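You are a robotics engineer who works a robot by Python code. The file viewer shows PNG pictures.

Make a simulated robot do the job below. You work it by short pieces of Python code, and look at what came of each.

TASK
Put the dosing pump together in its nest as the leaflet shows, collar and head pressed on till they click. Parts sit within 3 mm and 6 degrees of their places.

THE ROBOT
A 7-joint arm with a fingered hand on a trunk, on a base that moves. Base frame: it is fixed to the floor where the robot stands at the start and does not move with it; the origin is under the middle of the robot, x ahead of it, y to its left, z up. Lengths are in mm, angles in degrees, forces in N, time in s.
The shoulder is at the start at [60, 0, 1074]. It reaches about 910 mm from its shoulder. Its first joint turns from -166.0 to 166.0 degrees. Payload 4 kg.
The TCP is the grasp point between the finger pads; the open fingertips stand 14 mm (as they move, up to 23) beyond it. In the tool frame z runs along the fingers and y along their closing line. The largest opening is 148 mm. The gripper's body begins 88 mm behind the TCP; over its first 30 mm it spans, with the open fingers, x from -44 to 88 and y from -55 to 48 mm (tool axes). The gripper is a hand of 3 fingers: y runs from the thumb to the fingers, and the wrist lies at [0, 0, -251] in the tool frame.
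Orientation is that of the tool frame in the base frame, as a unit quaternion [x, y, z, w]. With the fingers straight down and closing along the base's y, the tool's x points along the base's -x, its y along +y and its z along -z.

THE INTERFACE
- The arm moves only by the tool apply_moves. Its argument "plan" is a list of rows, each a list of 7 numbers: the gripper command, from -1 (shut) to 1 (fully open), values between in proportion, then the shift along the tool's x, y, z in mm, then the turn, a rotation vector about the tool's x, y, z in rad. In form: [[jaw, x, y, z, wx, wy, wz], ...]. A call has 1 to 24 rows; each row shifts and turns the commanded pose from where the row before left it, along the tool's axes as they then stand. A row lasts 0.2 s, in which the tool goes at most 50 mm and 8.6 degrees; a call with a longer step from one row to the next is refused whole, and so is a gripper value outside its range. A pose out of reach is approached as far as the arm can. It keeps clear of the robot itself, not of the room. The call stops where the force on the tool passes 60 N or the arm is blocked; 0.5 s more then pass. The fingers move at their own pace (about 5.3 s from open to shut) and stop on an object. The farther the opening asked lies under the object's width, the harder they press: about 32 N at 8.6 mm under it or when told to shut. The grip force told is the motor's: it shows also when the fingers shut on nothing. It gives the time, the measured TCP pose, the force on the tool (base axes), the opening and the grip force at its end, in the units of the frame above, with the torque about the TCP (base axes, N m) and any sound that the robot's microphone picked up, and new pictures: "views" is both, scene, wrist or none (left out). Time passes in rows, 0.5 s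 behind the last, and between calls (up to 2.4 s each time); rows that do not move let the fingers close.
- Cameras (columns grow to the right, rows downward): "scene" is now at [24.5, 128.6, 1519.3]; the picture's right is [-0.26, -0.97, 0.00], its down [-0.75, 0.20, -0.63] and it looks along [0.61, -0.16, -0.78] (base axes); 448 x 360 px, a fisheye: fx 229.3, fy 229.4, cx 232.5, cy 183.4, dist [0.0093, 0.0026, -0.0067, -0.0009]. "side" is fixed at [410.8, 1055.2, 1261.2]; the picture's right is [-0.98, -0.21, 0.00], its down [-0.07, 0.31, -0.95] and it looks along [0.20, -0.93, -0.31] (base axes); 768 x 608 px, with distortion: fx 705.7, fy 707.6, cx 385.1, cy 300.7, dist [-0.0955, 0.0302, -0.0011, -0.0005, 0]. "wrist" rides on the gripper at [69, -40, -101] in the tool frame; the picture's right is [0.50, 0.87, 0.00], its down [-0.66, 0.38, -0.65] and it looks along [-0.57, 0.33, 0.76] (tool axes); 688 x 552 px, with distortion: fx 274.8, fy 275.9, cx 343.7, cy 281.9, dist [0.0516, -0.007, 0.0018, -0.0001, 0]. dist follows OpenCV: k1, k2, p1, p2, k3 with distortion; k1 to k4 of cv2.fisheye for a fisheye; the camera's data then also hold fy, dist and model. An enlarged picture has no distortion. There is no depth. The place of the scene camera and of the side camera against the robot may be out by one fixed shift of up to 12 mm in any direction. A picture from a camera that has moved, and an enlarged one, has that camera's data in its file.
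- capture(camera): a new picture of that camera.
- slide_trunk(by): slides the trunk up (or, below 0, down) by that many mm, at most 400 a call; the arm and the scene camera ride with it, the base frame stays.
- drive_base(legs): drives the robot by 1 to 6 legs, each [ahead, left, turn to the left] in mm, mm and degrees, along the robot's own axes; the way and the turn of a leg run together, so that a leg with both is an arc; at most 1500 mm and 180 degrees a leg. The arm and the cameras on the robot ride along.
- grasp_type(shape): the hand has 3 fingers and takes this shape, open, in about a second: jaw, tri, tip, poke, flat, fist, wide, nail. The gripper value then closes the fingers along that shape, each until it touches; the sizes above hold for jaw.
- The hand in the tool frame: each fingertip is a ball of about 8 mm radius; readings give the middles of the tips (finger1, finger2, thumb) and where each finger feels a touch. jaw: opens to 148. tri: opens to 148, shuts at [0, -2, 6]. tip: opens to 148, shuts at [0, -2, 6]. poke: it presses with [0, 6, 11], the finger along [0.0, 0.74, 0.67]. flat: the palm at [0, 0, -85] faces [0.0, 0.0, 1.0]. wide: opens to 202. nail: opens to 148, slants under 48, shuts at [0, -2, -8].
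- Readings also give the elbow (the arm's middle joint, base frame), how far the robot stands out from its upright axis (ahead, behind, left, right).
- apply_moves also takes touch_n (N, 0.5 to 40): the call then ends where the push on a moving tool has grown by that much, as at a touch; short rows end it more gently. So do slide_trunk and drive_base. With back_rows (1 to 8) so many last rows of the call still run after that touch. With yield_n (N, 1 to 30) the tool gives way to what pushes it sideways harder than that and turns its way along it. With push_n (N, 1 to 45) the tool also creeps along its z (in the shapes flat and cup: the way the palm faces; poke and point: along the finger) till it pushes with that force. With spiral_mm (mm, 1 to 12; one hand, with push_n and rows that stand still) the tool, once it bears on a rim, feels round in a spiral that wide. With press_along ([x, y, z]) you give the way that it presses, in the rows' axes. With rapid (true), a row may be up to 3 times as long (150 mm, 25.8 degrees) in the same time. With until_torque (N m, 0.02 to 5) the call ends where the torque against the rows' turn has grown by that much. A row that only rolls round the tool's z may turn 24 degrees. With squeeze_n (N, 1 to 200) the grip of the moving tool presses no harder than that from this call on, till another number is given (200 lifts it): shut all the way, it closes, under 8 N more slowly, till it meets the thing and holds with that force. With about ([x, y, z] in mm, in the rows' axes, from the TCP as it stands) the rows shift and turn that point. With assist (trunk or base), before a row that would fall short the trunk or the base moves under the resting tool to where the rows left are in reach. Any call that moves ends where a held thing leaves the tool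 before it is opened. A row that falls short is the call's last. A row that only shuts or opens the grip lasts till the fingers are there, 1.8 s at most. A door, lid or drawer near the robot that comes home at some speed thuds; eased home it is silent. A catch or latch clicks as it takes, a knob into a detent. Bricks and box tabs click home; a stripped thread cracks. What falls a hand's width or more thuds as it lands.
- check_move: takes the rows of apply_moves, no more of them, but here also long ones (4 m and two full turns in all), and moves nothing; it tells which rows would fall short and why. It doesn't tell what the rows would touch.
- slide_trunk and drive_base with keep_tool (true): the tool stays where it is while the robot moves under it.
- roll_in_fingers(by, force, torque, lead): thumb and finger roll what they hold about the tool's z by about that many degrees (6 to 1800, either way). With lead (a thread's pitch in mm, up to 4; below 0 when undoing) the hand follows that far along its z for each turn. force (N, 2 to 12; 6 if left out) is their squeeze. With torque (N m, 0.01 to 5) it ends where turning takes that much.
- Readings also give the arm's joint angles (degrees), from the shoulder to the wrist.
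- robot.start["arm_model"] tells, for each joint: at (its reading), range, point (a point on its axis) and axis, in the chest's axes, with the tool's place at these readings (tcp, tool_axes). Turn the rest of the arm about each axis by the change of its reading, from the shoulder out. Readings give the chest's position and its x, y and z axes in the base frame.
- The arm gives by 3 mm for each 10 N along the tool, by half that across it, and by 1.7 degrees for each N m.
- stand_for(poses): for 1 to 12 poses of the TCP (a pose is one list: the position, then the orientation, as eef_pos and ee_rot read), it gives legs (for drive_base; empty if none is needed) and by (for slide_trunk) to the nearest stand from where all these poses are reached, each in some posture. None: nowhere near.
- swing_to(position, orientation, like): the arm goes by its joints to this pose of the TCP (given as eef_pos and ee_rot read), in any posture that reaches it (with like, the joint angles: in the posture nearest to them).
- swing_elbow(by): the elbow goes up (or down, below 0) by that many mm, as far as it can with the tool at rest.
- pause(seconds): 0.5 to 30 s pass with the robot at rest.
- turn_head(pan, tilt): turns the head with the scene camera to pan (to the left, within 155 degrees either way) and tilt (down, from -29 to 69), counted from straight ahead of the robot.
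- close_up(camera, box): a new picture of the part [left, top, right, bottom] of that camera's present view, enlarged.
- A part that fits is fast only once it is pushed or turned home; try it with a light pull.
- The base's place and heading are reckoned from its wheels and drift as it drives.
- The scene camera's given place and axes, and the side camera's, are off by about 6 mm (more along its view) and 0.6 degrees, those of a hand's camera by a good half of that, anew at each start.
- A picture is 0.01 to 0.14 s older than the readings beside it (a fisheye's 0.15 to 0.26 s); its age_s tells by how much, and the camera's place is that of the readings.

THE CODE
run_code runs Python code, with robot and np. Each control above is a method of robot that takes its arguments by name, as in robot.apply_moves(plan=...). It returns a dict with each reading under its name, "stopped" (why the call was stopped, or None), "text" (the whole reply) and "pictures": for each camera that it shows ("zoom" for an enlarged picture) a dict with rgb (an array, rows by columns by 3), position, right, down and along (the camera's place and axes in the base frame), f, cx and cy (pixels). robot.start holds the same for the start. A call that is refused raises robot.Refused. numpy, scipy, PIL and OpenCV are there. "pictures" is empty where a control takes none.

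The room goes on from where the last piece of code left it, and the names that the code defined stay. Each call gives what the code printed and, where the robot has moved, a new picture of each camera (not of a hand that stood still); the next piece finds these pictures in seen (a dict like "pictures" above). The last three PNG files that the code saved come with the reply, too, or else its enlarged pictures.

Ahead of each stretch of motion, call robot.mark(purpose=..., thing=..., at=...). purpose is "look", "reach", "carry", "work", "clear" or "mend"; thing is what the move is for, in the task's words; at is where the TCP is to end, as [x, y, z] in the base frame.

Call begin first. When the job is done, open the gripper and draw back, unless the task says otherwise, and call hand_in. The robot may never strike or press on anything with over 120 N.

Request:
begin()

```text
The code runs in /workdir/runs/start0.
clock: 0.0
eef_pos: [302.2, -169.8, 1168.1]
ee_rot: [0.001, 1.0, 0.0, 0.001]
contact_force: [-0.8, -0.4, 0.9]
wrist_torque: [0.02, 0.06, -0.02]
gripper_width: 147.8
gripper_force: 0.0
shape: jaw
fingertips: [[71.0, 40.6, 5.7], [-70.7, 40.8, 5.7], [0.0, -82.2, 5.9]]
joint angles: [-9.6, -14.4, -35.8, 105.9, -8.4, 85.9, -114.7]
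elbow: [9.5, -30.6, 1409.7]
trunk travel left (down, up): [-509.0, 81.0]
robot x, y, heading: [2.8, -3.1, 0.3]
stands out: [385.0, 285.0, 321.0, 262.0]
chest position: [-0.7, 0.5, 1074.8]
chest axes: [[1.0, 0.0, 0.0], [0.0, 1.0, 0.0], [0.0, 0.0, 1.0]]
head pan, tilt: [-14.8, 50.9]
at 0 s; pictures: scene, wrist, side
```

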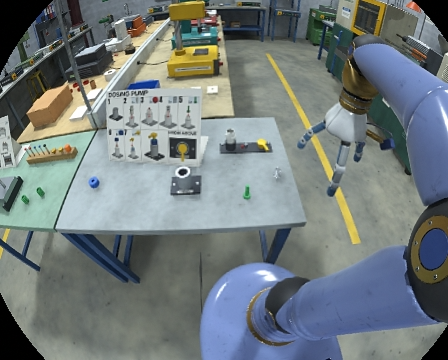

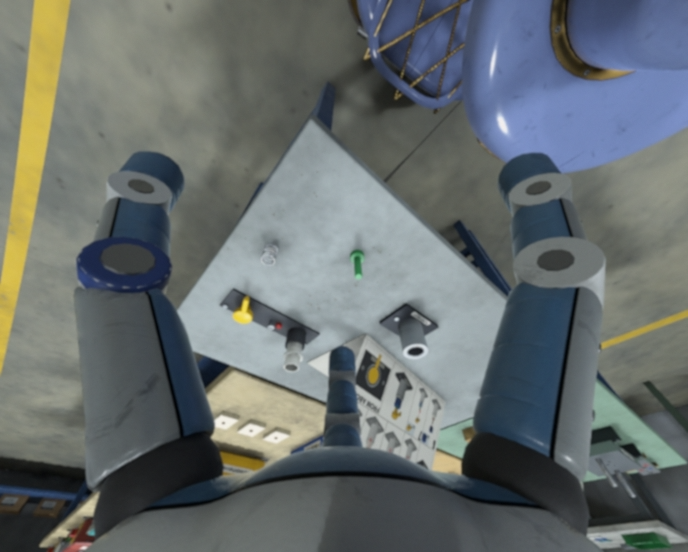

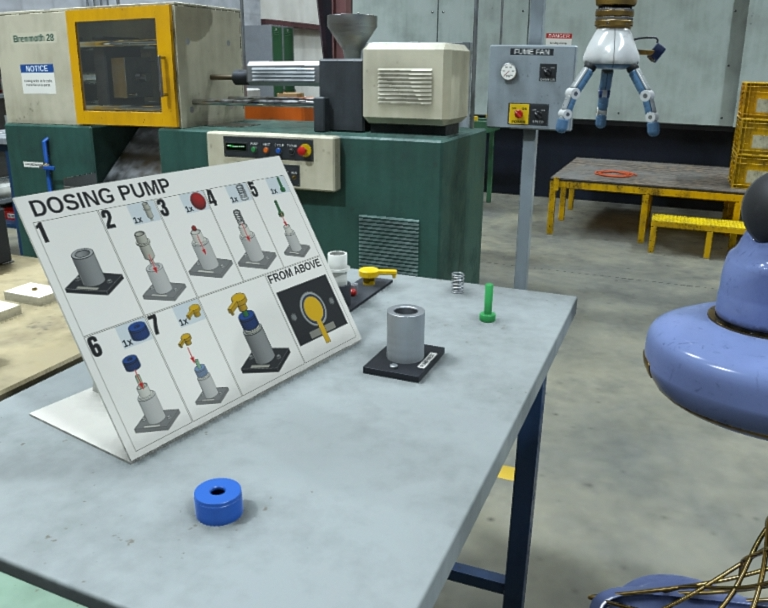

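```python
from PIL import Image
import os
def sv(rgb,name): Image.fromarray(np.asarray(rgb).astype('uint8')).save(name)
def zoom(cam,box,name=None):
    r=robot.close_up(camera=cam,box=box)
    p=r['pictures']['zoom']
    if name: sv(p['rgb'],name)
    return p
print(robot.start.keys())
print(robot.start['arm_model'])
for k,p in robot.start['pictures'].items(): print(k,{a:b for a,b in p.items() if a!='rgb'})
z1=zoom('scene',[100,80,215,172],'a.png')
z2=zoom('side',[0,140,250,340],'b.png')
z3=zoom('side',[70,245,370,475],'c.png')
print({a:b for a,b in z1.items() if a!='rgb'},z1['rgb'].shape)
```

```text
dict_keys(['stopped', 'text', 'clock', 'eef_pos', 'ee_rot', 'contact_force', 'wrist_torque', 'gripper_width', 'gripper_force', 'shape', 'fingertips', 'joint angles', 'elbow', 'trunk travel left (down, up)', 'robot x, y, heading', 'stands out', 'chest position', 'chest axes', 'head pan, tilt', 'pictures', 'arm_model'])
{'at': [-9.65, -14.36, -35.85, 105.89, -8.37, 85.88, -114.73], 'range': [[-164.0, 164.0], [-84.0, 118.0], [-147.0, 147.0], [2.0, 147.0], [-164.0, 164.0], [-115.0, 115.0], [-172.0, 172.0]], 'point': [[60.0, 0.0, -161.7], [60.0, 0.0, 0.2], [35.3, -4.2, 98.0], [9.6, -30.3, 333.6], [103.5, -79.4, 362.2], [302.7, -171.2, 346.4], [302.7, -171.2, 276.4]], 'axis': [[0.0, 0.0, -1.0], [-0.1676, 0.9859, 0.0], [-0.2444, -0.0416, 0.9688], [0.4234, 0.8942, 0.1452], [0.9059, -0.4173, -0.0719], [0.4184, 0.9083, 0.0001], [0.0, 0.0001, -1.0]], 'slides': [False, False, False, False, False, False, False], 'tcp': [302.7, -171.2, 95.7], 'tool_axes': [[-1.0, 0.0001, 0.0], [0.0001, 1.0, 0.0001], [0.0, 0.0001, -1.0]]}
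scene {'position': array([  24.5,  128.6, 1519.3]), 'right': array([-0.2557, -0.9668,  0.    ]), 'down': array([-0.7499,  0.1983, -0.6311]), 'along': array([ 0.6101, -0.1614, -0.7757]), 'f': 229.3, 'cx': 232.5, 'cy': 183.4, 'fy': 229.4, 'dist': array([ 0.0093,  0.0026, -0.0067, -0.0009]), 'model': 'fisheye', 'age_s': 0.17}
wrist {'position': array([ 236.1, -210.4, 1271.1]), 'right': array([-0.4978,  0.8673, -0.0014]), 'down': array([0.6559, 0.3776, 0.6536]), 'along': array([ 0.5675,  0.3246, -0.7567]), 'f': 274.8, 'cx': 343.7, 'cy': 281.9, 'fy': 275.9, 'dist': array([ 0.0516, -0.007 ,  0.0018, -0.0001,  0.    ]), 'model': 'radial', 'age_s': 0.089}
side {'position': array([ 410.8, 1055.2, 1261.2]), 'right': array([-0.978 , -0.2087,  0.    ]), 'down': array([-0.0652,  0.3056, -0.9499]), 'along': array([ 0.1982, -0.929 , -0.3125]), 'f': 705.7, 'cx': 385.1, 'cy': 300.7, 'fy': 707.6, 'dist': array([-0.0955,  0.0302, -0.0011, -0.0005,  0.    ]), 'model': 'radial', 'age_s': 0.093}
{'position': array([  24.5,  128.6, 1519.3]), 'right': array([-0.2557, -0.9668,  0.    ]), 'down': array([-0.7499,  0.1983, -0.6311]), 'along': array([ 0.6101, -0.1614, -0.7757]), 'f': 713.3, 'cx': 502.6, 'cy': 437.5, 'age_s': 0.17} (448, 448, 3)
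at 0 s; pictures: a.png, b.png, c.png
```

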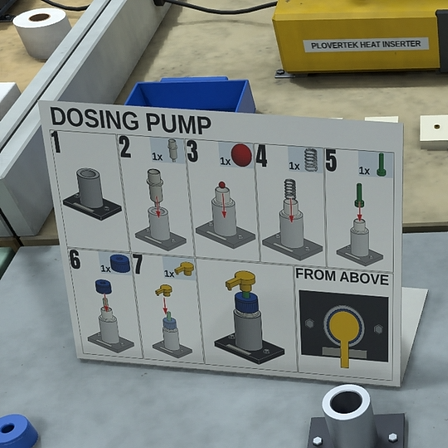

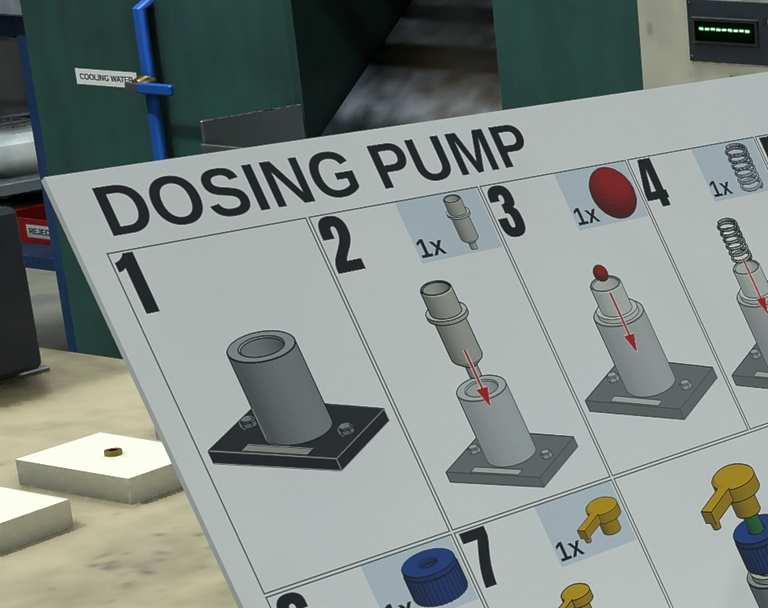

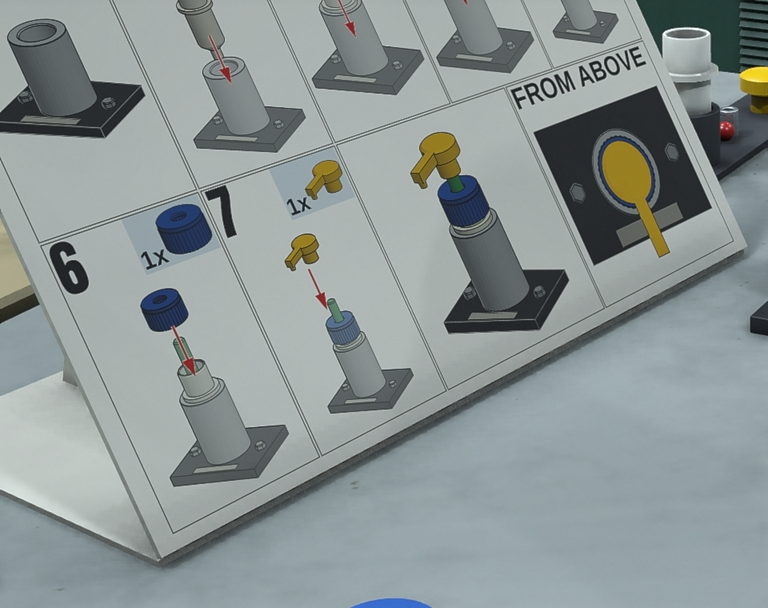

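```python
z4=zoom('scene',[212,115,287,190],'a.png')
z5=zoom('side',[305,230,433,330],'b.png')
z6=zoom('side',[350,285,478,386],'c.png')
```

```text
at 0 s; pictures: a.png, b.png, c.png
```

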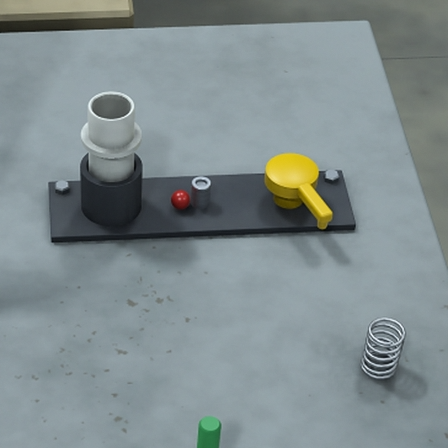

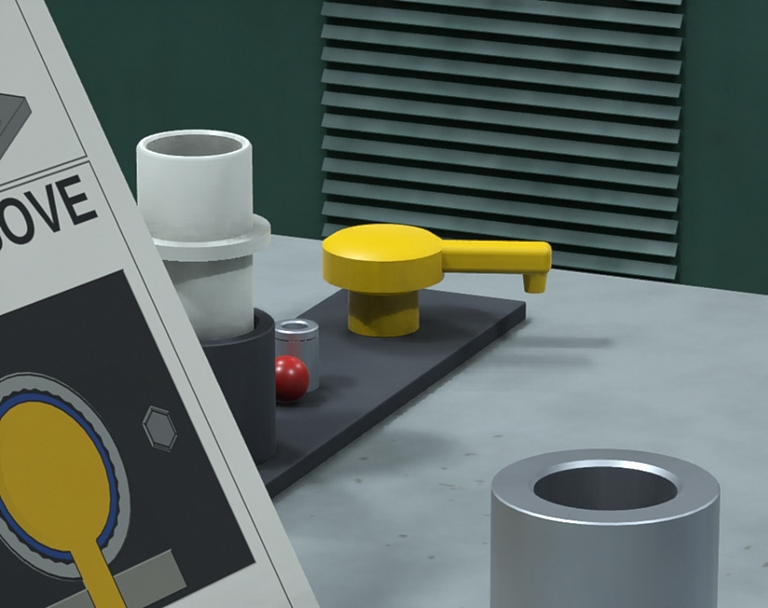

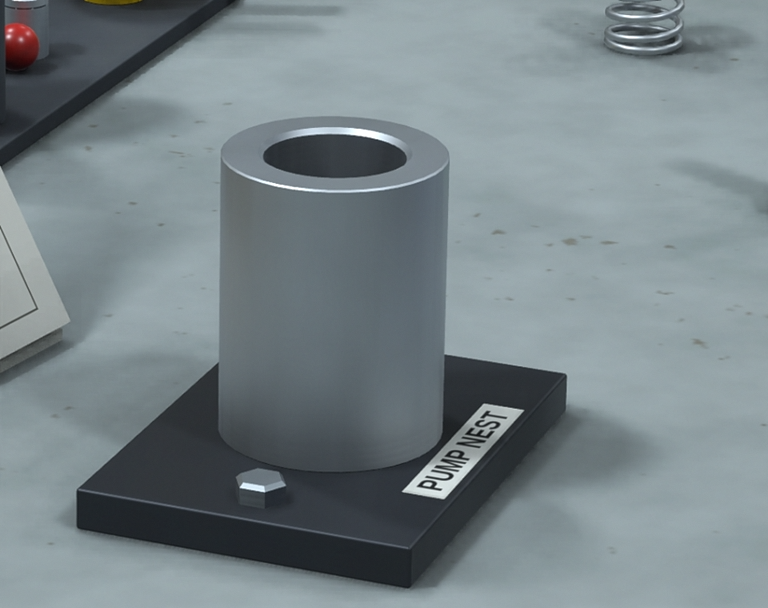

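```python
z7=zoom('side',[410,245,538,345],'a.png')
z8=zoom('wrist',[210,270,340,385],'b.png')
z9=zoom('side',[155,452,283,552],'c.png')
```

```text
at 0 s; pictures: a.png, b.png, c.png
```

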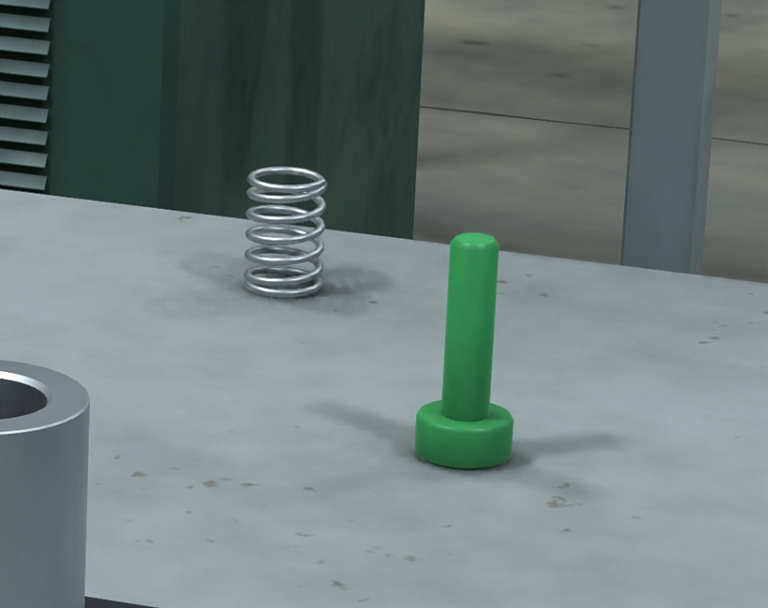

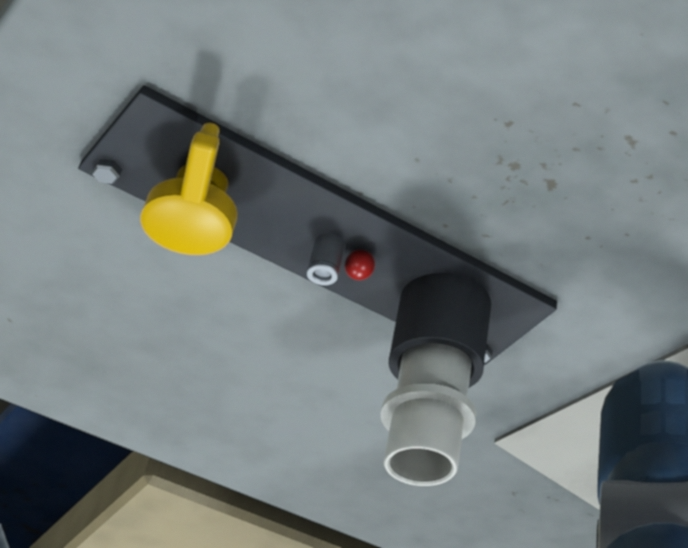

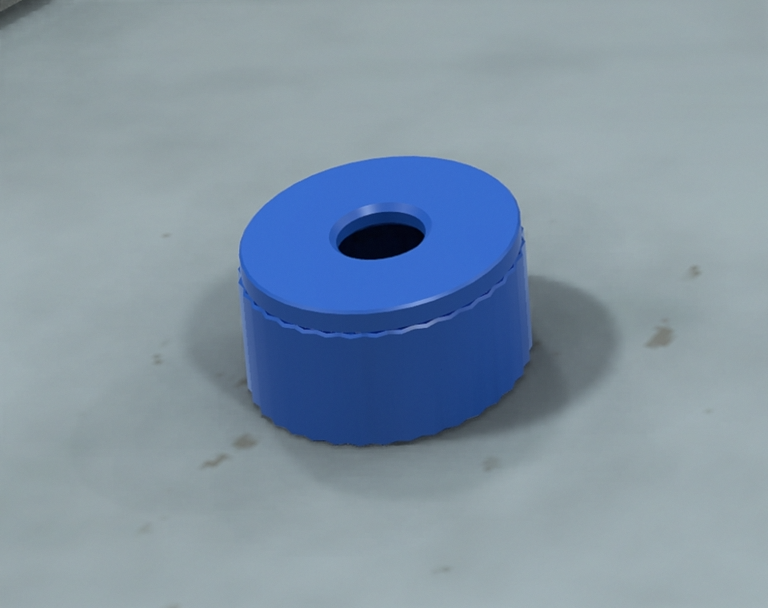

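```python
z10=zoom('side',[200,165,328,275],'a.png')
z11=zoom('wrist',[250,205,380,310],'b.png')
z12=zoom('wrist',[350,280,470,380],'c.png')
```

```text
at 0 s; pictures: a.png, b.png, c.png
```

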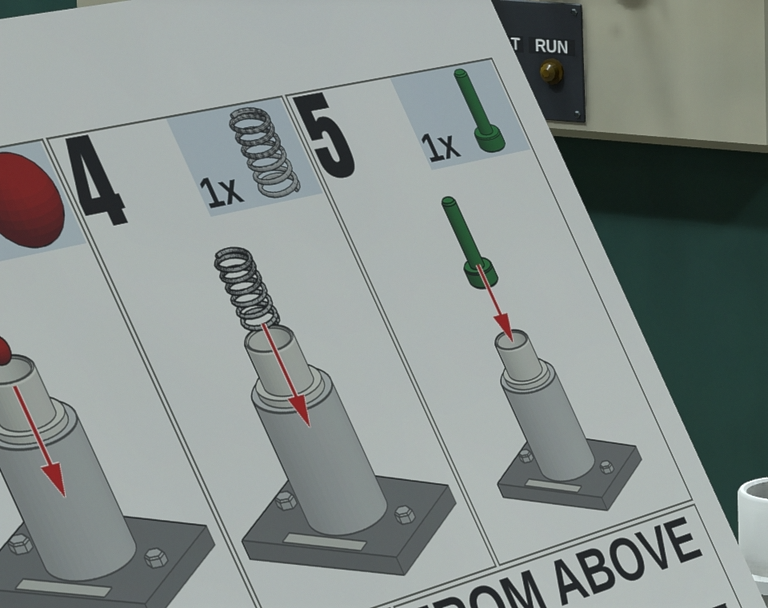

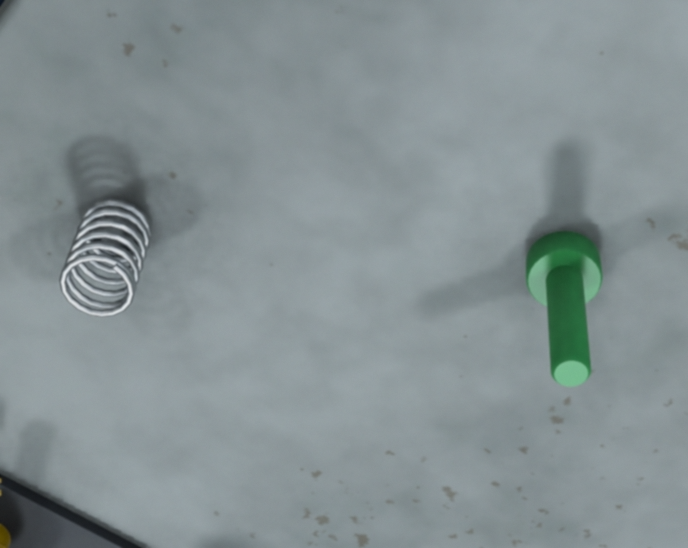

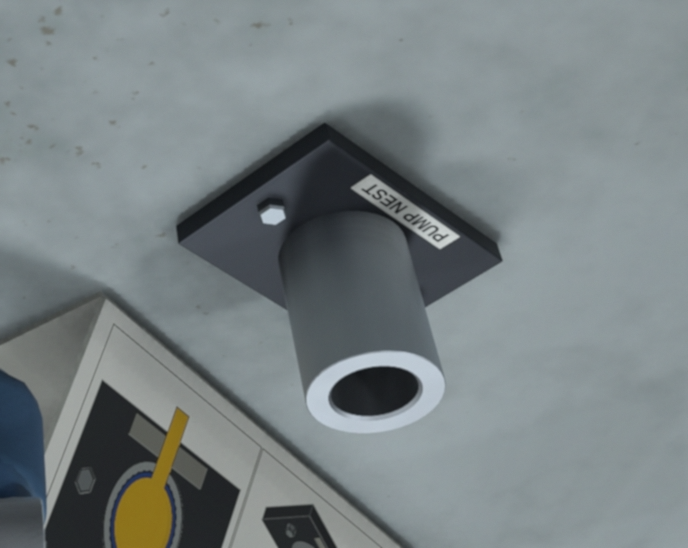

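```python
z13=zoom('scene',[155,145,225,215],'a.png')
z14=zoom('scene',[225,155,295,225],'b.png')
z15=zoom('scene',[62,150,132,220],'c.png')
```

```text
at 0 s; pictures: a.png, b.png, c.png
```

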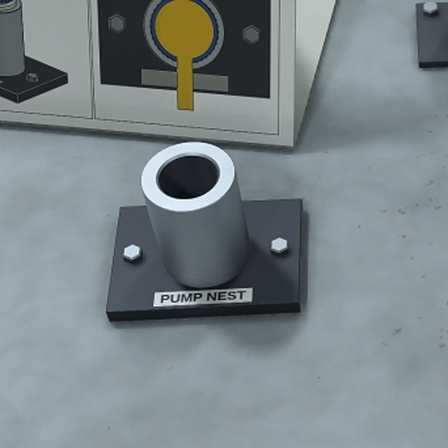

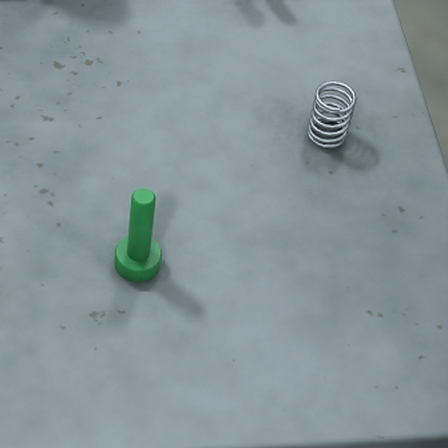

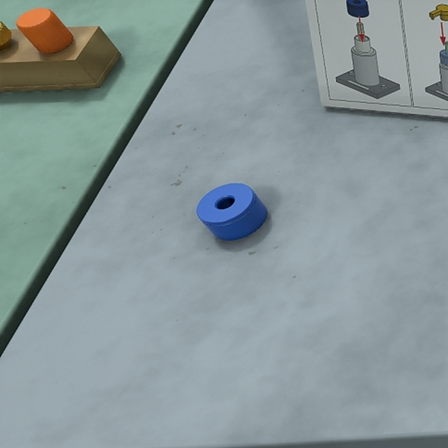

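```python
np.set_printoptions(precision=2,suppress=True,linewidth=150)
def ray(p,u,v):
    d=np.array(p['along'])+np.array(p['right'])*(u-p['cx'])/p['f']+np.array(p['down'])*(v-p['cy'])/p.get('fy',p['f'])
    return np.array(p['position'],float),d/np.linalg.norm(d)
def tri(*obs):
    A=np.zeros((3,3));b=np.zeros(3);R=[]
    for p,u,v in obs:
        o,d=ray(p,u,v);M=np.eye(3)-np.outer(d,d);A+=M;b+=M@o;R.append((o,M))
    x=np.linalg.solve(A,b)
    return x,np.array([np.linalg.norm(M@(x-o)) for o,M in R])
def onz(p,u,v,z):
    o,d=ray(p,u,v);return o+d*(z-o[2])/d[2]
def proj(p,X):
    d=np.array(X)-p['position'];z=d@p['along']
    return np.stack([p['cx']+p['f']*(d@p['right'])/z,p['cy']+p.get('fy',p['f'])*(d@p['down'])/z],-1)
def scale(p,X): return ((np.array(X)-p['position'])@p['along'])/p['f']
O={
'bodytop':[(z4,111.5,106),(z5,194,143),(z8,420,466)],
'ball':[(z4,181,200),(z5,287,378),(z8,360,265)],
'post':[(z4,201.5,183.5),(z5,296,325),(z8,322,274)],
'headtop':[(z4,292,169),(z5,382,240),(z8,188,226)],
'springtop':[(z14,336,95),(z7,287,178),(z11,97,286)],
'plungtop':[(z14,143.5,197),(z7,475,239),(z11,571,373)],
'nesttop':[(z13,188.5,175),(z6,335,153),(z12,375,391)],
'nestFL':[(z13,106.5,312),(z6,411,548),(z12,502,259)],
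'nestFR':[(z13,301,303),(z6,567,374),(z12,329,139)],
'collartop':[(z15,225.5,202.5),(z9,381,233)],
}
for k,o in O.items():
    x,e=tri(*o);print(k,x,e,[round(scale(p,x),3) for p,_,_ in o])
    if len(o)==3: print('      sc+si',tri(o[0],o[1]),'si+wr',tri(o[1],o[2]))
```

```text
bodytop [726.33 -52.28 960.92] [3.71 6.58 4.12] [np.float64(0.681), np.float64(0.28), np.float64(0.426)]
      sc+si (array([725.43, -49.38, 964.04]), array([4.64, 4.64])) si+wr (array([727.02, -54.48, 962.07]), array([5.06, 5.06]))
ball [ 712.52 -100.21  878.58] [4.53 6.32 2.8 ] [np.float64(0.729), np.float64(0.296), np.float64(0.455)]
      sc+si (array([711.83, -97.65, 880.94]), array([5.14, 5.14])) si+wr (array([ 713.71, -102.11,  880.06]), array([4.25, 4.25]))
post [ 713.48 -115.67  890.04] [4.54 6.63 3.11] [np.float64(0.725), np.float64(0.299), np.float64(0.445)]
      sc+si (array([ 712.79, -112.93,  892.59]), array([5.27, 5.27])) si+wr (array([ 714.64, -117.63,  891.52]), array([4.57, 4.57]))
headtop [ 701.13 -178.46  899.71] [3.94 7.16 3.43] [np.float64(0.721), np.float64(0.311), np.float64(0.419)]
      sc+si (array([ 701.46, -177.13,  901.75]), array([5.47, 5.47])) si+wr (array([ 702.35, -179.42,  901.1 ]), array([5.24, 5.24]))
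springtop [ 535.38 -184.08  901.42] [4.31 5.05 1.  ] [np.float64(0.593), np.float64(0.306), np.float64(0.317)]
      sc+si (array([ 535.39, -183.14,  902.17]), array([4.64, 4.64])) si+wr (array([ 536.72, -184.91,  903.01]), array([2.91, 2.91]))
plungtop [471.38 -45.37 927.27] [5.16 3.96 2.44] [np.float64(0.535), np.float64(0.271), np.float64(0.31)]
      sc+si (array([469.88, -42.12, 929.21]), array([4.05, 4.05])) si+wr (array([472.27, -48.53, 929.25]), array([1.29, 1.29]))
nesttop [573.42 154.6  941.52] [5.41 4.59 5.29] [np.float64(0.559), np.float64(0.229), np.float64(0.367)]
      sc+si (array([570.95, 159.38, 946.11]), array([2.66, 2.66])) si+wr (array([573.13, 147.64, 942.2 ]), array([2.49, 2.49]))
nestFL [545.08 215.93 872.72] [6.69 4.31 5.93] [np.float64(0.578), np.float64(0.22), np.float64(0.404)]
      sc+si (array([541.83, 221.24, 878.  ]), array([2.8, 2.8])) si+wr (array([545.34, 207.86, 873.24]), array([0.92, 0.92]))
nestFR [523.64 108.19 873.67] [5.56 3.87 3.83] [np.float64(0.581), np.float64(0.242), np.float64(0.373)]
      sc+si (array([521.34, 112.24, 877.  ]), array([3.51, 3.51])) si+wr (array([524.31, 103.05, 875.05]), array([0.99, 0.99]))
collartop [677.3  542.86 892.61] [1.33 1.33] [np.float64(0.831), np.float64(0.157)]
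at 0 s; pictures: none, as the robot has not moved
```

```python
h1=zoom('side',[530,10,690,140],'a.png')
h2=zoom('scene',[285,100,390,205],'b.png')
h3=zoom('wrist',[280,320,410,440],'c.png')
from scipy.spatial.transform import Rotation as Rot
S=robot.start
def tips(S):
    R=Rot.from_quat(S['ee_rot']);return R.apply(np.array(S['fingertips']))+np.array(S['eef_pos'])
print(tips(S));print(proj(h1,tips(S)),proj(h2,tips(S)),proj(h3,tips(S)))
print(S['eef_pos'],S['ee_rot']);print(S['text'])
```

```text
[[ 231.29 -129.06 1162.26]
 [ 372.99 -129.14 1162.54]
 [ 302.05 -252.   1162.2 ]]
[[568.84 592.6 ]
 [153.49 584.35]
 [331.38 561.63]] [[147.57 376.98]
 [ 48.06 229.24]
 [249.86 264.63]] [[1225.79 -706.41]
 [ 354.97  165.56]
 [-495.21 -705.6 ]]
[302.2, -169.8, 1168.1] [0.001, 1.0, 0.0, 0.001]
clock: 0.0
eef_pos: [302.2, -169.8, 1168.1]
ee_rot: [0.001, 1.0, 0.0, 0.001]
contact_force: [-0.8, -0.4, 0.9]
wrist_torque: [0.02, 0.06, -0.02]
gripper_width: 147.8
gripper_force: 0.0
shape: jaw
fingertips: [[71.0, 40.6, 5.7], [-70.7, 40.8, 5.7], [0.0, -82.2, 5.9]]
joint angles: [-9.6, -14.4, -35.8, 105.9, -8.4, 85.9, -114.7]
elbow: [9.5, -30.6, 1409.7]
trunk travel left (down, up): [-509.0, 81.0]
robot x, y, heading: [2.8, -3.1, 0.3]
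stands out: [385.0, 285.0, 321.0, 262.0]
chest position: [-0.7, 0.5, 1074.8]
chest axes: [[1.0, 0.0, 0.0], [0.0, 1.0, 0.0], [0.0, 0.0, 1.0]]
head pan, tilt: [-14.8, 50.9]
at 0 s; pictures: a.png, b.png, c.png
```

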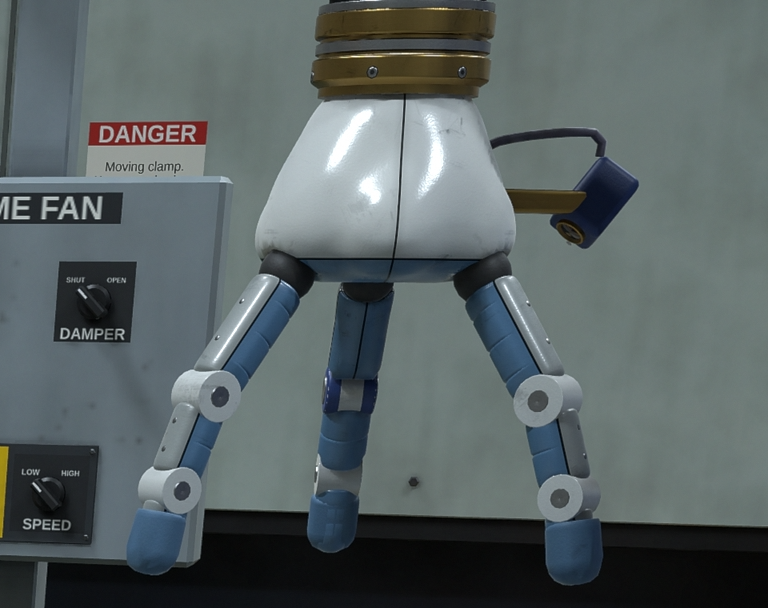

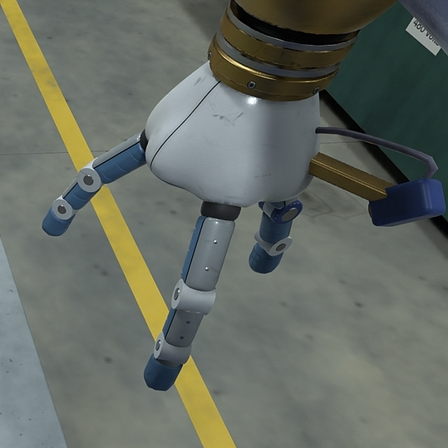

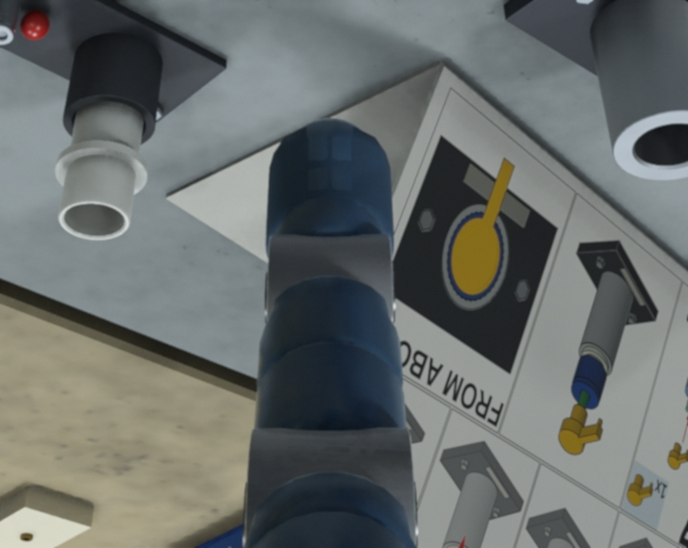

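```python
h4=zoom('wrist',[95,125,215,225],'a.png')
h5=zoom('wrist',[470,125,590,225],'b.png')
print(proj(h4,tips(S)),proj(h5,tips(S)))
for h in (h1,h2,h3,h4,h5): print([round(float(scale(h,t)),3) for t in tips(S)])
h6=zoom('side',[545,70,673,170],'c.png');print(proj(h6,tips(S)),[round(float(scale(h6,t)),3) for t in tips(S)])
R=Rot.from_quat(S['ee_rot']);p=S['pictures']['wrist']
print(R.inv().apply(p['position']-np.array(S['eef_pos'])),np.round(R.inv().apply([p['right'],p['down'],p['along']]),4).tolist())
print(h4['position'],h5['position'],z8['position'])
```

```text
[[2425.38  223.99]
 [1386.78 1263.96]
 [ 372.79  224.95]] [[  392.98   224.49]
 [ -645.62  1264.46]
 [-1659.61   225.45]]
[0.351, 0.36, 0.392]
[0.625, 0.746, 0.713]
[0.082, 0.145, 0.083]
[0.069, 0.121, 0.069]
[0.069, 0.121, 0.069]
[[636.67 409.63]
 [ 99.05 398.95]
 [329.3  369.54]] [0.271, 0.278, 0.303]
[  65.81  -40.73 -103.13] [[0.4995, 0.8663, 0.0004], [-0.6564, 0.3789, -0.6523], [-0.5653, 0.3257, 0.7578]]
[ 236.1 -210.4 1271.1] [ 236.1 -210.4 1271.1] [ 236.1 -210.4 1271.1]
at 0 s; pictures: a.png, b.png, c.png
```

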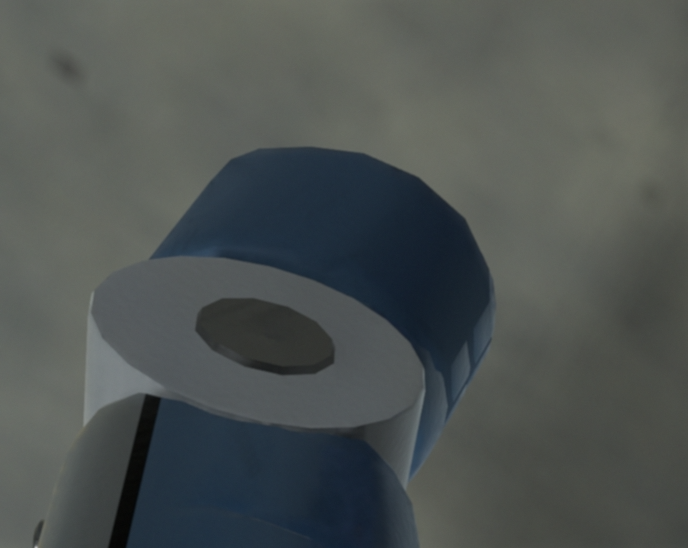

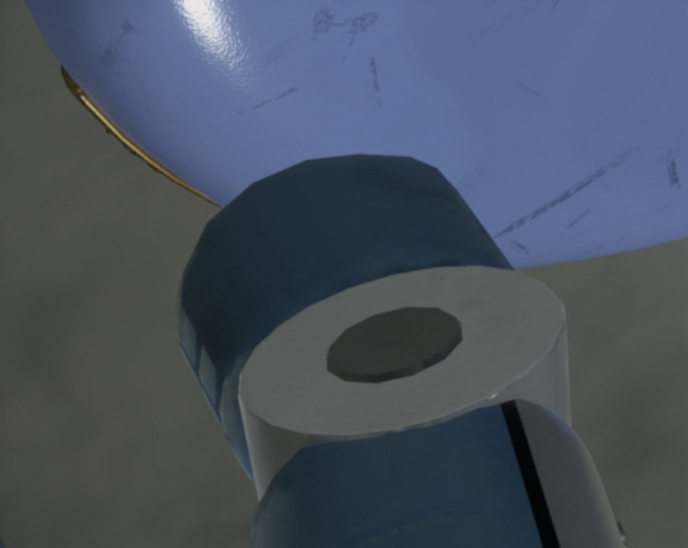

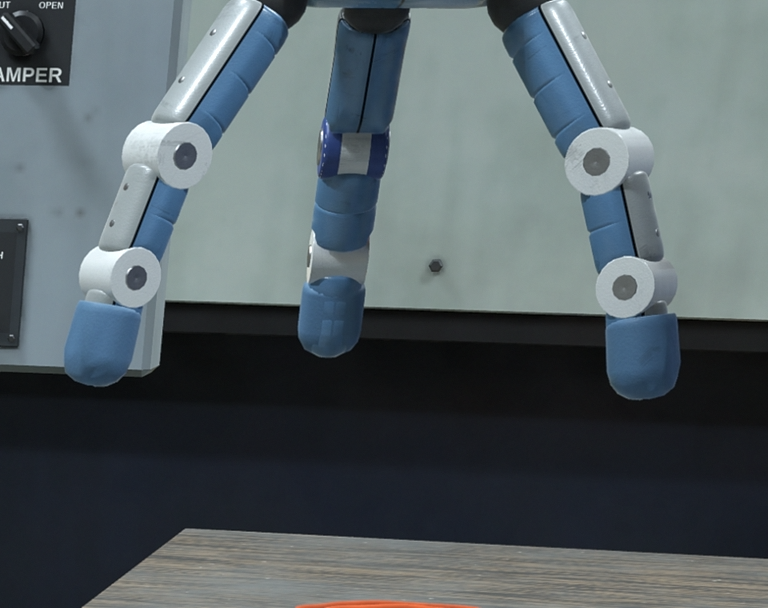

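```python
from scipy.optimize import least_squares
for p in (z1,z4,z13,z14,z15,h2): p['cam']='scene'
for p in (z2,z3,z5,z6,z7,z9,z10,h1,h6): p['cam']='side'
for p in (z8,z11,z12,h3,h4,h5): p['cam']='wrist'
def zoom(cam,box,name=None):
    r=robot.close_up(camera=cam,box=[int(round(b)) for b in box])
    p=r['pictures']['zoom'];p['cam']=cam
    if name: sv(p['rgb'],name)
    return p
D={c:np.zeros(6) for c in('scene','side','wrist')}
def cor(p,D_=None):
    d=(D_ or D)[p['cam']]
    M=np.array([p['right'],p['down'],p['along']]).T
    M2=M@Rot.from_rotvec(np.radians(d[3:])).as_matrix()
    q=dict(p);q['position']=np.array(p['position'])+M@d[:3];q['right'],q['down'],q['along']=M2.T
    return q
T0=tips(S)
K=[(h6,643,367,T0[0],.8),(h6,98,354,T0[1],.8),(h6,329,328,T0[2],.8),
   (h2,160,375,T0[0],1),(h2,54,223,T0[1],1),(h2,262,260,T0[2],1),
   (h3,331,180,T0[1],.6),(h4,346,279,T0[2],.8),(h5,328,286,T0[0],.8)]
O['boltL']=[(z13,132.5,251.5),(z6,261,478)]
O['boltR']=[(z13,280,244.5),(z12,272,215)]
O['trayboltR']=[(z4,332,174.5),(z8,105,174)]
O['trayFR']=[(z4,355.5,226),(z5,525,302),(z8,141,91)]
O['trayFL']=[(z4,51,237.5),(z8,557,307)]
O['leafFR']=[(z13,294,146),(z6,70,323),(z12,106,298)]
O['spouttip']=[(z4,322.5,227),(z5,535,291),(z8,210,130)]
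def BA(verbose=True):
    names=list(O)
    x0=np.concatenate([D['scene'],D['side'],D['wrist']]+[tri(*[(cor(p),u,v) for p,u,v in O[k]])[0] for k in names])
    def res(x):
        D_={'scene':x[:6],'side':x[6:12],'wrist':x[12:18]};r=[];cache={}
        def C(p):
            if id(p) not in cache: cache[id(p)]=cor(p,D_)
            return cache[id(p)]
        for c,s,a in(('scene',7,.6),('side',7,.6),('wrist',3,.35)):
            r+=list(D_[c][:3]/s)+list(D_[c][3:]/a)
        for p,u,v,X,s in K:
            q=C(p);r+=list((proj(q,X)-[u,v])*scale(q,X)/s)
        for i,k in enumerate(names):
            X=x[18+3*i:21+3*i]
            for p,u,v in O[k]:
                q=C(p);r+=list((proj(q,X)-[u,v])*scale(q,X)/(1.5 if k in('headtop','spouttip') else .4))
        return np.array(r)
    s=least_squares(res,x0,loss='soft_l1');x=s.x
    D.update(scene=x[:6],side=x[6:12],wrist=x[12:18])
    sd=np.sqrt(np.diag(np.linalg.inv(s.jac.T@s.jac)))
    P={k:x[18+3*i:21+3*i] for i,k in enumerate(names)}
    if verbose:
        print(D,s.cost)
        for i,k in enumerate(names): print(k,P[k],'sd',sd[18+3*i:21+3*i],'res',tri(*[(cor(p),u,v) for p,u,v in O[k]])[1])
        print([((proj(cor(p),X)-[u,v])*scale(p,X)).round(1).tolist() for p,u,v,X,s in K])
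    return P
P=BA()
```

```text
{'scene': array([-0.49,  5.  , 15.59,  0.28,  0.05, -0.23]), 'side': array([-3.2 ,  3.7 , 14.96, -0.33,  0.42, -0.24]), 'wrist': array([ 1.82, -3.52, -2.51, -0.19,  0.5 ,  0.04])} 16.405147206588858
bodytop [722.05 -48.64 956.02] sd [2.52 2.18 2.14] res [0.14 0.02 0.12]
ball [708.42 -96.28 874.11] sd [2.58 2.31 2.39] res [0.24 0.19 0.37]
post [ 709.49 -111.7   885.36] sd [2.56 2.26 2.35] res [0.21 0.05 0.19]
headtop [ 697.63 -174.36  894.49] sd [2.82 2.43 2.64] res [0.44 0.32 0.68]
springtop [ 533.89 -180.53  895.29] sd [1.72 1.68 1.88] res [0.44 0.35 0.19]
plungtop [469.82 -41.78 922.02] sd [1.46 1.67 1.63] res [0.42 0.11 0.53]
nesttop [569.81 157.08 938.08] sd [2.07 2.62 2.  ] res [0.42 0.07 0.37]
nestFL [541.33 217.6  870.5 ] sd [2.23 3.05 2.33] res [0.33 0.19 0.32]
nestFR [520.6  111.08 870.52] sd [1.97 2.53 2.12] res [0.65 0.32 0.68]
collartop [675.83 535.87 884.83] sd [3.3  4.83 3.24] res [0.09 0.09]
boltL [577.91 199.06 875.64] sd [2.31 2.98 2.33] res [0.02 0.02]
boltR [562.   115.24 875.39] sd [2.22 2.59 2.28] res [0.15 0.15]
trayboltR [ 710.37 -212.76  871.16] sd [3.02 2.29 2.78] res [0.04 0.04]
trayFR [ 660.19 -212.65  865.63] sd [2.38 2.14 2.37] res [0.45 0.44 0.03]
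trayFL [702.4    0.93 865.01] sd [2.81 2.53 2.64] res [0.32 0.32]
leafFR [646.75  94.   866.16] sd [2.45 2.7  2.36] res [0.37 0.34 0.23]
spouttip [ 651.63 -182.41  879.41] sd [2.61 2.35 2.62] res [0.65 0.4  1.01]
[[-0.1, 0.2], [0.2, 0.0], [0.1, -0.0], [-0.6, -0.3], [0.7, 0.2], [0.7, 0.1], [0.1, 0.1], [0.2, 0.1], [-0.2, -0.0]]
at 0 s; pictures: none, as the robot has not moved
```

```python
import cv2
def Q(yaw): return (Rot.from_euler('z',yaw,degrees=True)*Rot.from_quat([0,1,0,0]))
def pose(x,yaw): return [float(a) for a in x]+[float(a) for a in Q(yaw).as_quat()]
poses=[pose([722,-48,949],-56),pose([722,-48,1040],-56),pose([708,-96,879],-56),pose([534,-180,888],-56),pose([470,-42,912],-56),pose([676,536,878],-30),pose([698,-174,888],-35),pose([570,157,960],-56),pose([570,157,1090],-56)]
r=robot.stand_for(poses=poses);print(r['text'])
t1=zoom('scene',[40,100,330,330],'a.png')
t2=zoom('side',[380,230,768,608],'b.png')
def undist_ray(p,u,v):
    Kc=np.array([[p['f'],0,p['cx']],[0,p['fy'],p['cy']],[0,0,1]])
    pt=np.array([[[u,v]]],float)
    n=(cv2.fisheye.undistortPoints(pt,Kc,np.array(p['dist'])) if p['model']=='fisheye' else cv2.undistortPoints(pt,Kc,np.array(p['dist'])))[0,0]
    return n[0]*p['f']+p['cx'],n[1]*p['fy']+p['cy']
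sc=dict(S['pictures']['scene'],cam='scene');si=dict(S['pictures']['side'],cam='side')
for uv in[(305,224),(55,231),(275,118)]: print(onz(cor(sc),*undist_ray(sc,*uv),860.5))
for uv in[(577,297),(420,607)]: print(onz(cor(si),*undist_ray(si,*uv),860.5))
print('leaflet',tri((cor(z1),403,124),(cor(si),*undist_ray(si,279,156))),tri((cor(z1),39,100),(cor(z2),45,178)),tri((cor(z1),78,372),(cor(z3),163,560)))
```

```text
legs: [[375.0, 150.0, 0.0]]
by: -200.0
[ 313.91 -196.04  860.5 ]
[484.18 703.69 860.5 ]
[ 897.13 -320.93  860.5 ]
[ 319.31 -200.19  860.5 ]
[475.38 615.34 860.5 ]
leaflet (array([ 784.72,   40.24, 1123.33]), array([0.4, 0.4])) (array([ 936.94,  427.03, 1124.44]), array([0.18, 0.18])) (array([790.49, 484.8 , 861.42]), array([8.29, 8.29]))
at 0 s; pictures: scene, wrist, side, a.png, b.png
```

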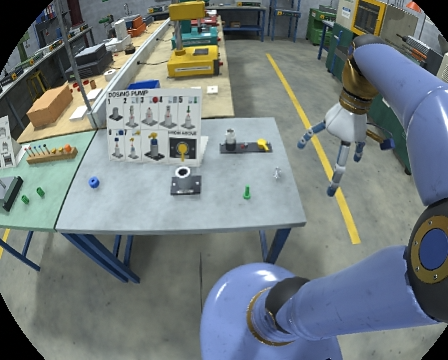

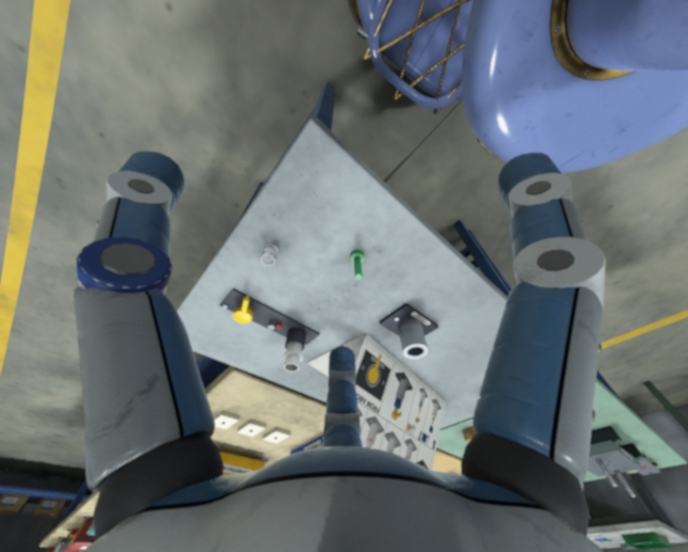

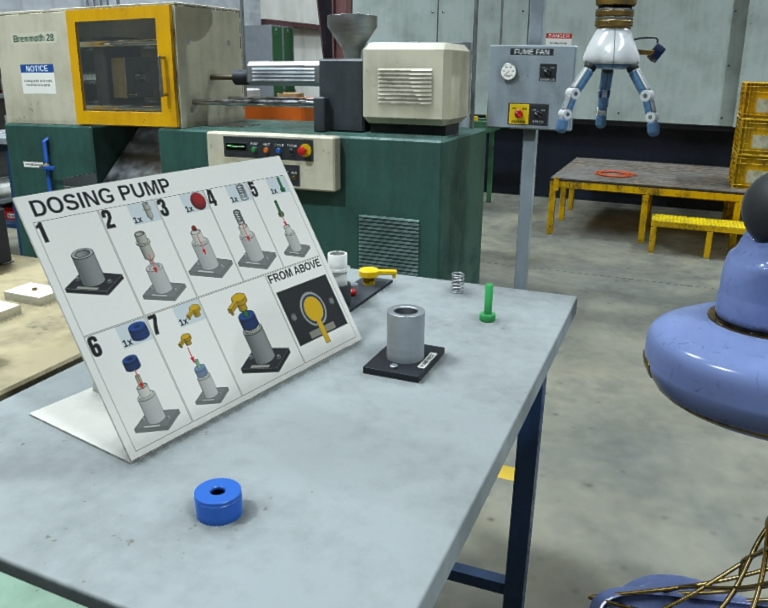

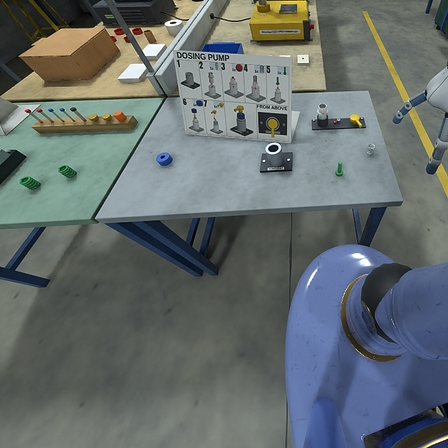

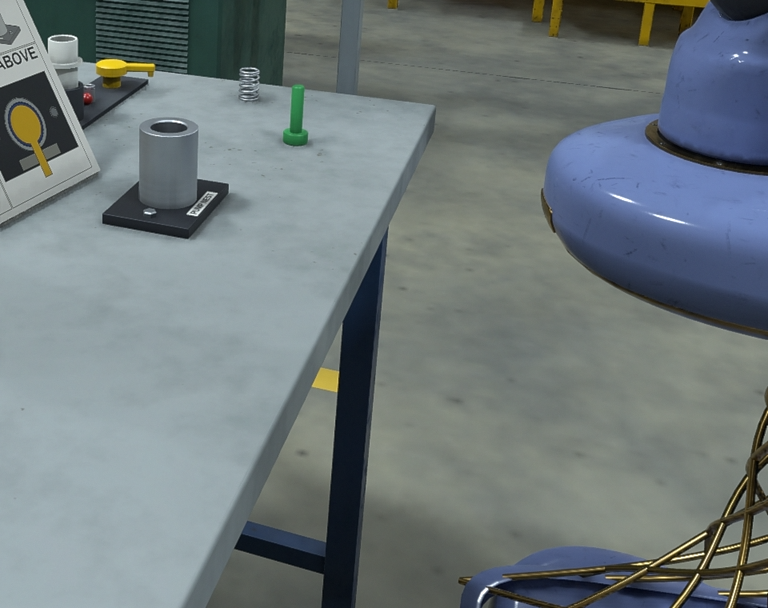

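```python
for i,p_ in enumerate(poses): print(i,p_[:3],robot.stand_for(poses=[p_])['text'].replace('\n',' '))
print(robot.stand_for(poses=poses[:5]+poses[6:])['text'])
print(robot.stand_for(poses=[poses[5],poses[6]])['text'])
print(robot.stand_for(poses=[poses[5],poses[6],poses[7],poses[8]])['text'])
o,d=ray(cor(t2),541,195);print('plate front',o+d*(0-o[1])/d[1])
o,d=ray(cor(t2),460,590);print('base front',o+d*(0-o[1])/d[1])
AM=S['arm_model']
def fk(q,allp=False):
    R=np.eye(3);t=np.zeros(3);pts=[]
    for i in range(7):
        a=np.array(AM['axis'][i]);pt=np.array(AM['point'][i]);pts.append(R@pt+t)
        Ri=Rot.from_rotvec(a/np.linalg.norm(a)*np.radians(q[i]-AM['at'][i])).as_matrix()
        t=R@(pt-Ri@pt)+t;R=R@Ri
    x=R@np.array(AM['tcp'])+t;M=R@np.array(AM['tool_axes']).T
    return (x,M,np.array(pts)) if allp else (x,M)
lo,hi=np.array(AM['range']).T
def ik(x,R,chest,q0,head=0):
    H=Rot.from_euler('z',head,degrees=True)
    xt=H.inv().apply(np.array(x)-chest);Rt=H.inv()*R
    def f(q):
        y,M=fk(q);return np.r_[y-xt,300*(Rot.from_matrix(M)*Rt.inv()).as_rotvec(),.01*(q-q0)]
    s=least_squares(f,np.clip(q0,lo+.1,hi-.1),bounds=(lo,hi));return s.x,np.linalg.norm(s.fun[:6])
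for chest in([140,175,1075],):
    q0=np.array(AM['at'])
    for p_ in poses:
        q,e=ik(p_[:3],Rot.from_quat(p_[3:]),np.array(chest),q0);print(p_[:3],q.round(0),round(e,2));q0=q
```

```text
0 [722.0, -48.0, 949.0] legs: [[150.0, 75.0, 0.0]] by: 0.0
1 [722.0, -48.0, 1040.0] legs: [[150.0, 75.0, 0.0]] by: 0.0
2 [708.0, -96.0, 879.0] legs: [[150.0, 75.0, 0.0]] by: 0.0
3 [534.0, -180.0, 888.0] legs: [] by: 0.0
4 [470.0, -42.0, 912.0] legs: [] by: 0.0
5 [676.0, 536.0, 878.0] legs: [[150.0, 300.0, 0.0]] by: 0.0
6 [698.0, -174.0, 888.0] legs: [[150.0, 75.0, 0.0]] by: 0.0
7 [570.0, 157.0, 960.0] legs: [[75.0, 0.0, 0.0]] by: 0.0
8 [570.0, 157.0, 1090.0] legs: [[75.0, 0.0, 0.0]] by: 0.0
legs: [[150.0, 75.0, 0.0]]
by: 0.0
legs: [[375.0, 150.0, 0.0]]
by: -200.0
legs: [[375.0, 150.0, 0.0]]
by: -200.0
plate front [227.75   0.   840.23]
base front [257.22   0.   358.44]
[722.0, -48.0, 949.0] [  6.  46. -30.  71.  23.  69. -70.] 0.0
[722.0, -48.0, 1040.0] [  7.  43. -31.  60.  21.  82. -68.] 0.0
[708.0, -96.0, 879.0] [ 12.  53. -28.  72.  25.  62. -77.] 0.0
[534.0, -180.0, 888.0] [ 25.  39. -30.  97.  24.  51. -99.] 0.0
[470.0, -42.0, 912.0] [ 10.  16. -32. 128.  13.  39. -85.] 0.0
[676.0, 536.0, 878.0] [-46.  55. -18.  63.  16.  64. -32.] 0.01
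[698.0, -174.0, 888.0] [ 26.  57. -20.  59.  18.  67. -99.] 0.0
[570.0, 157.0, 960.0] [ -8.  12. -11. 120.   3.  49. -40.] 0.0
[570.0, 157.0, 1090.0] [ -8.   3. -11. 106.   1.  71. -37.] 0.0
at 0 s; pictures: scene, wrist, side
```

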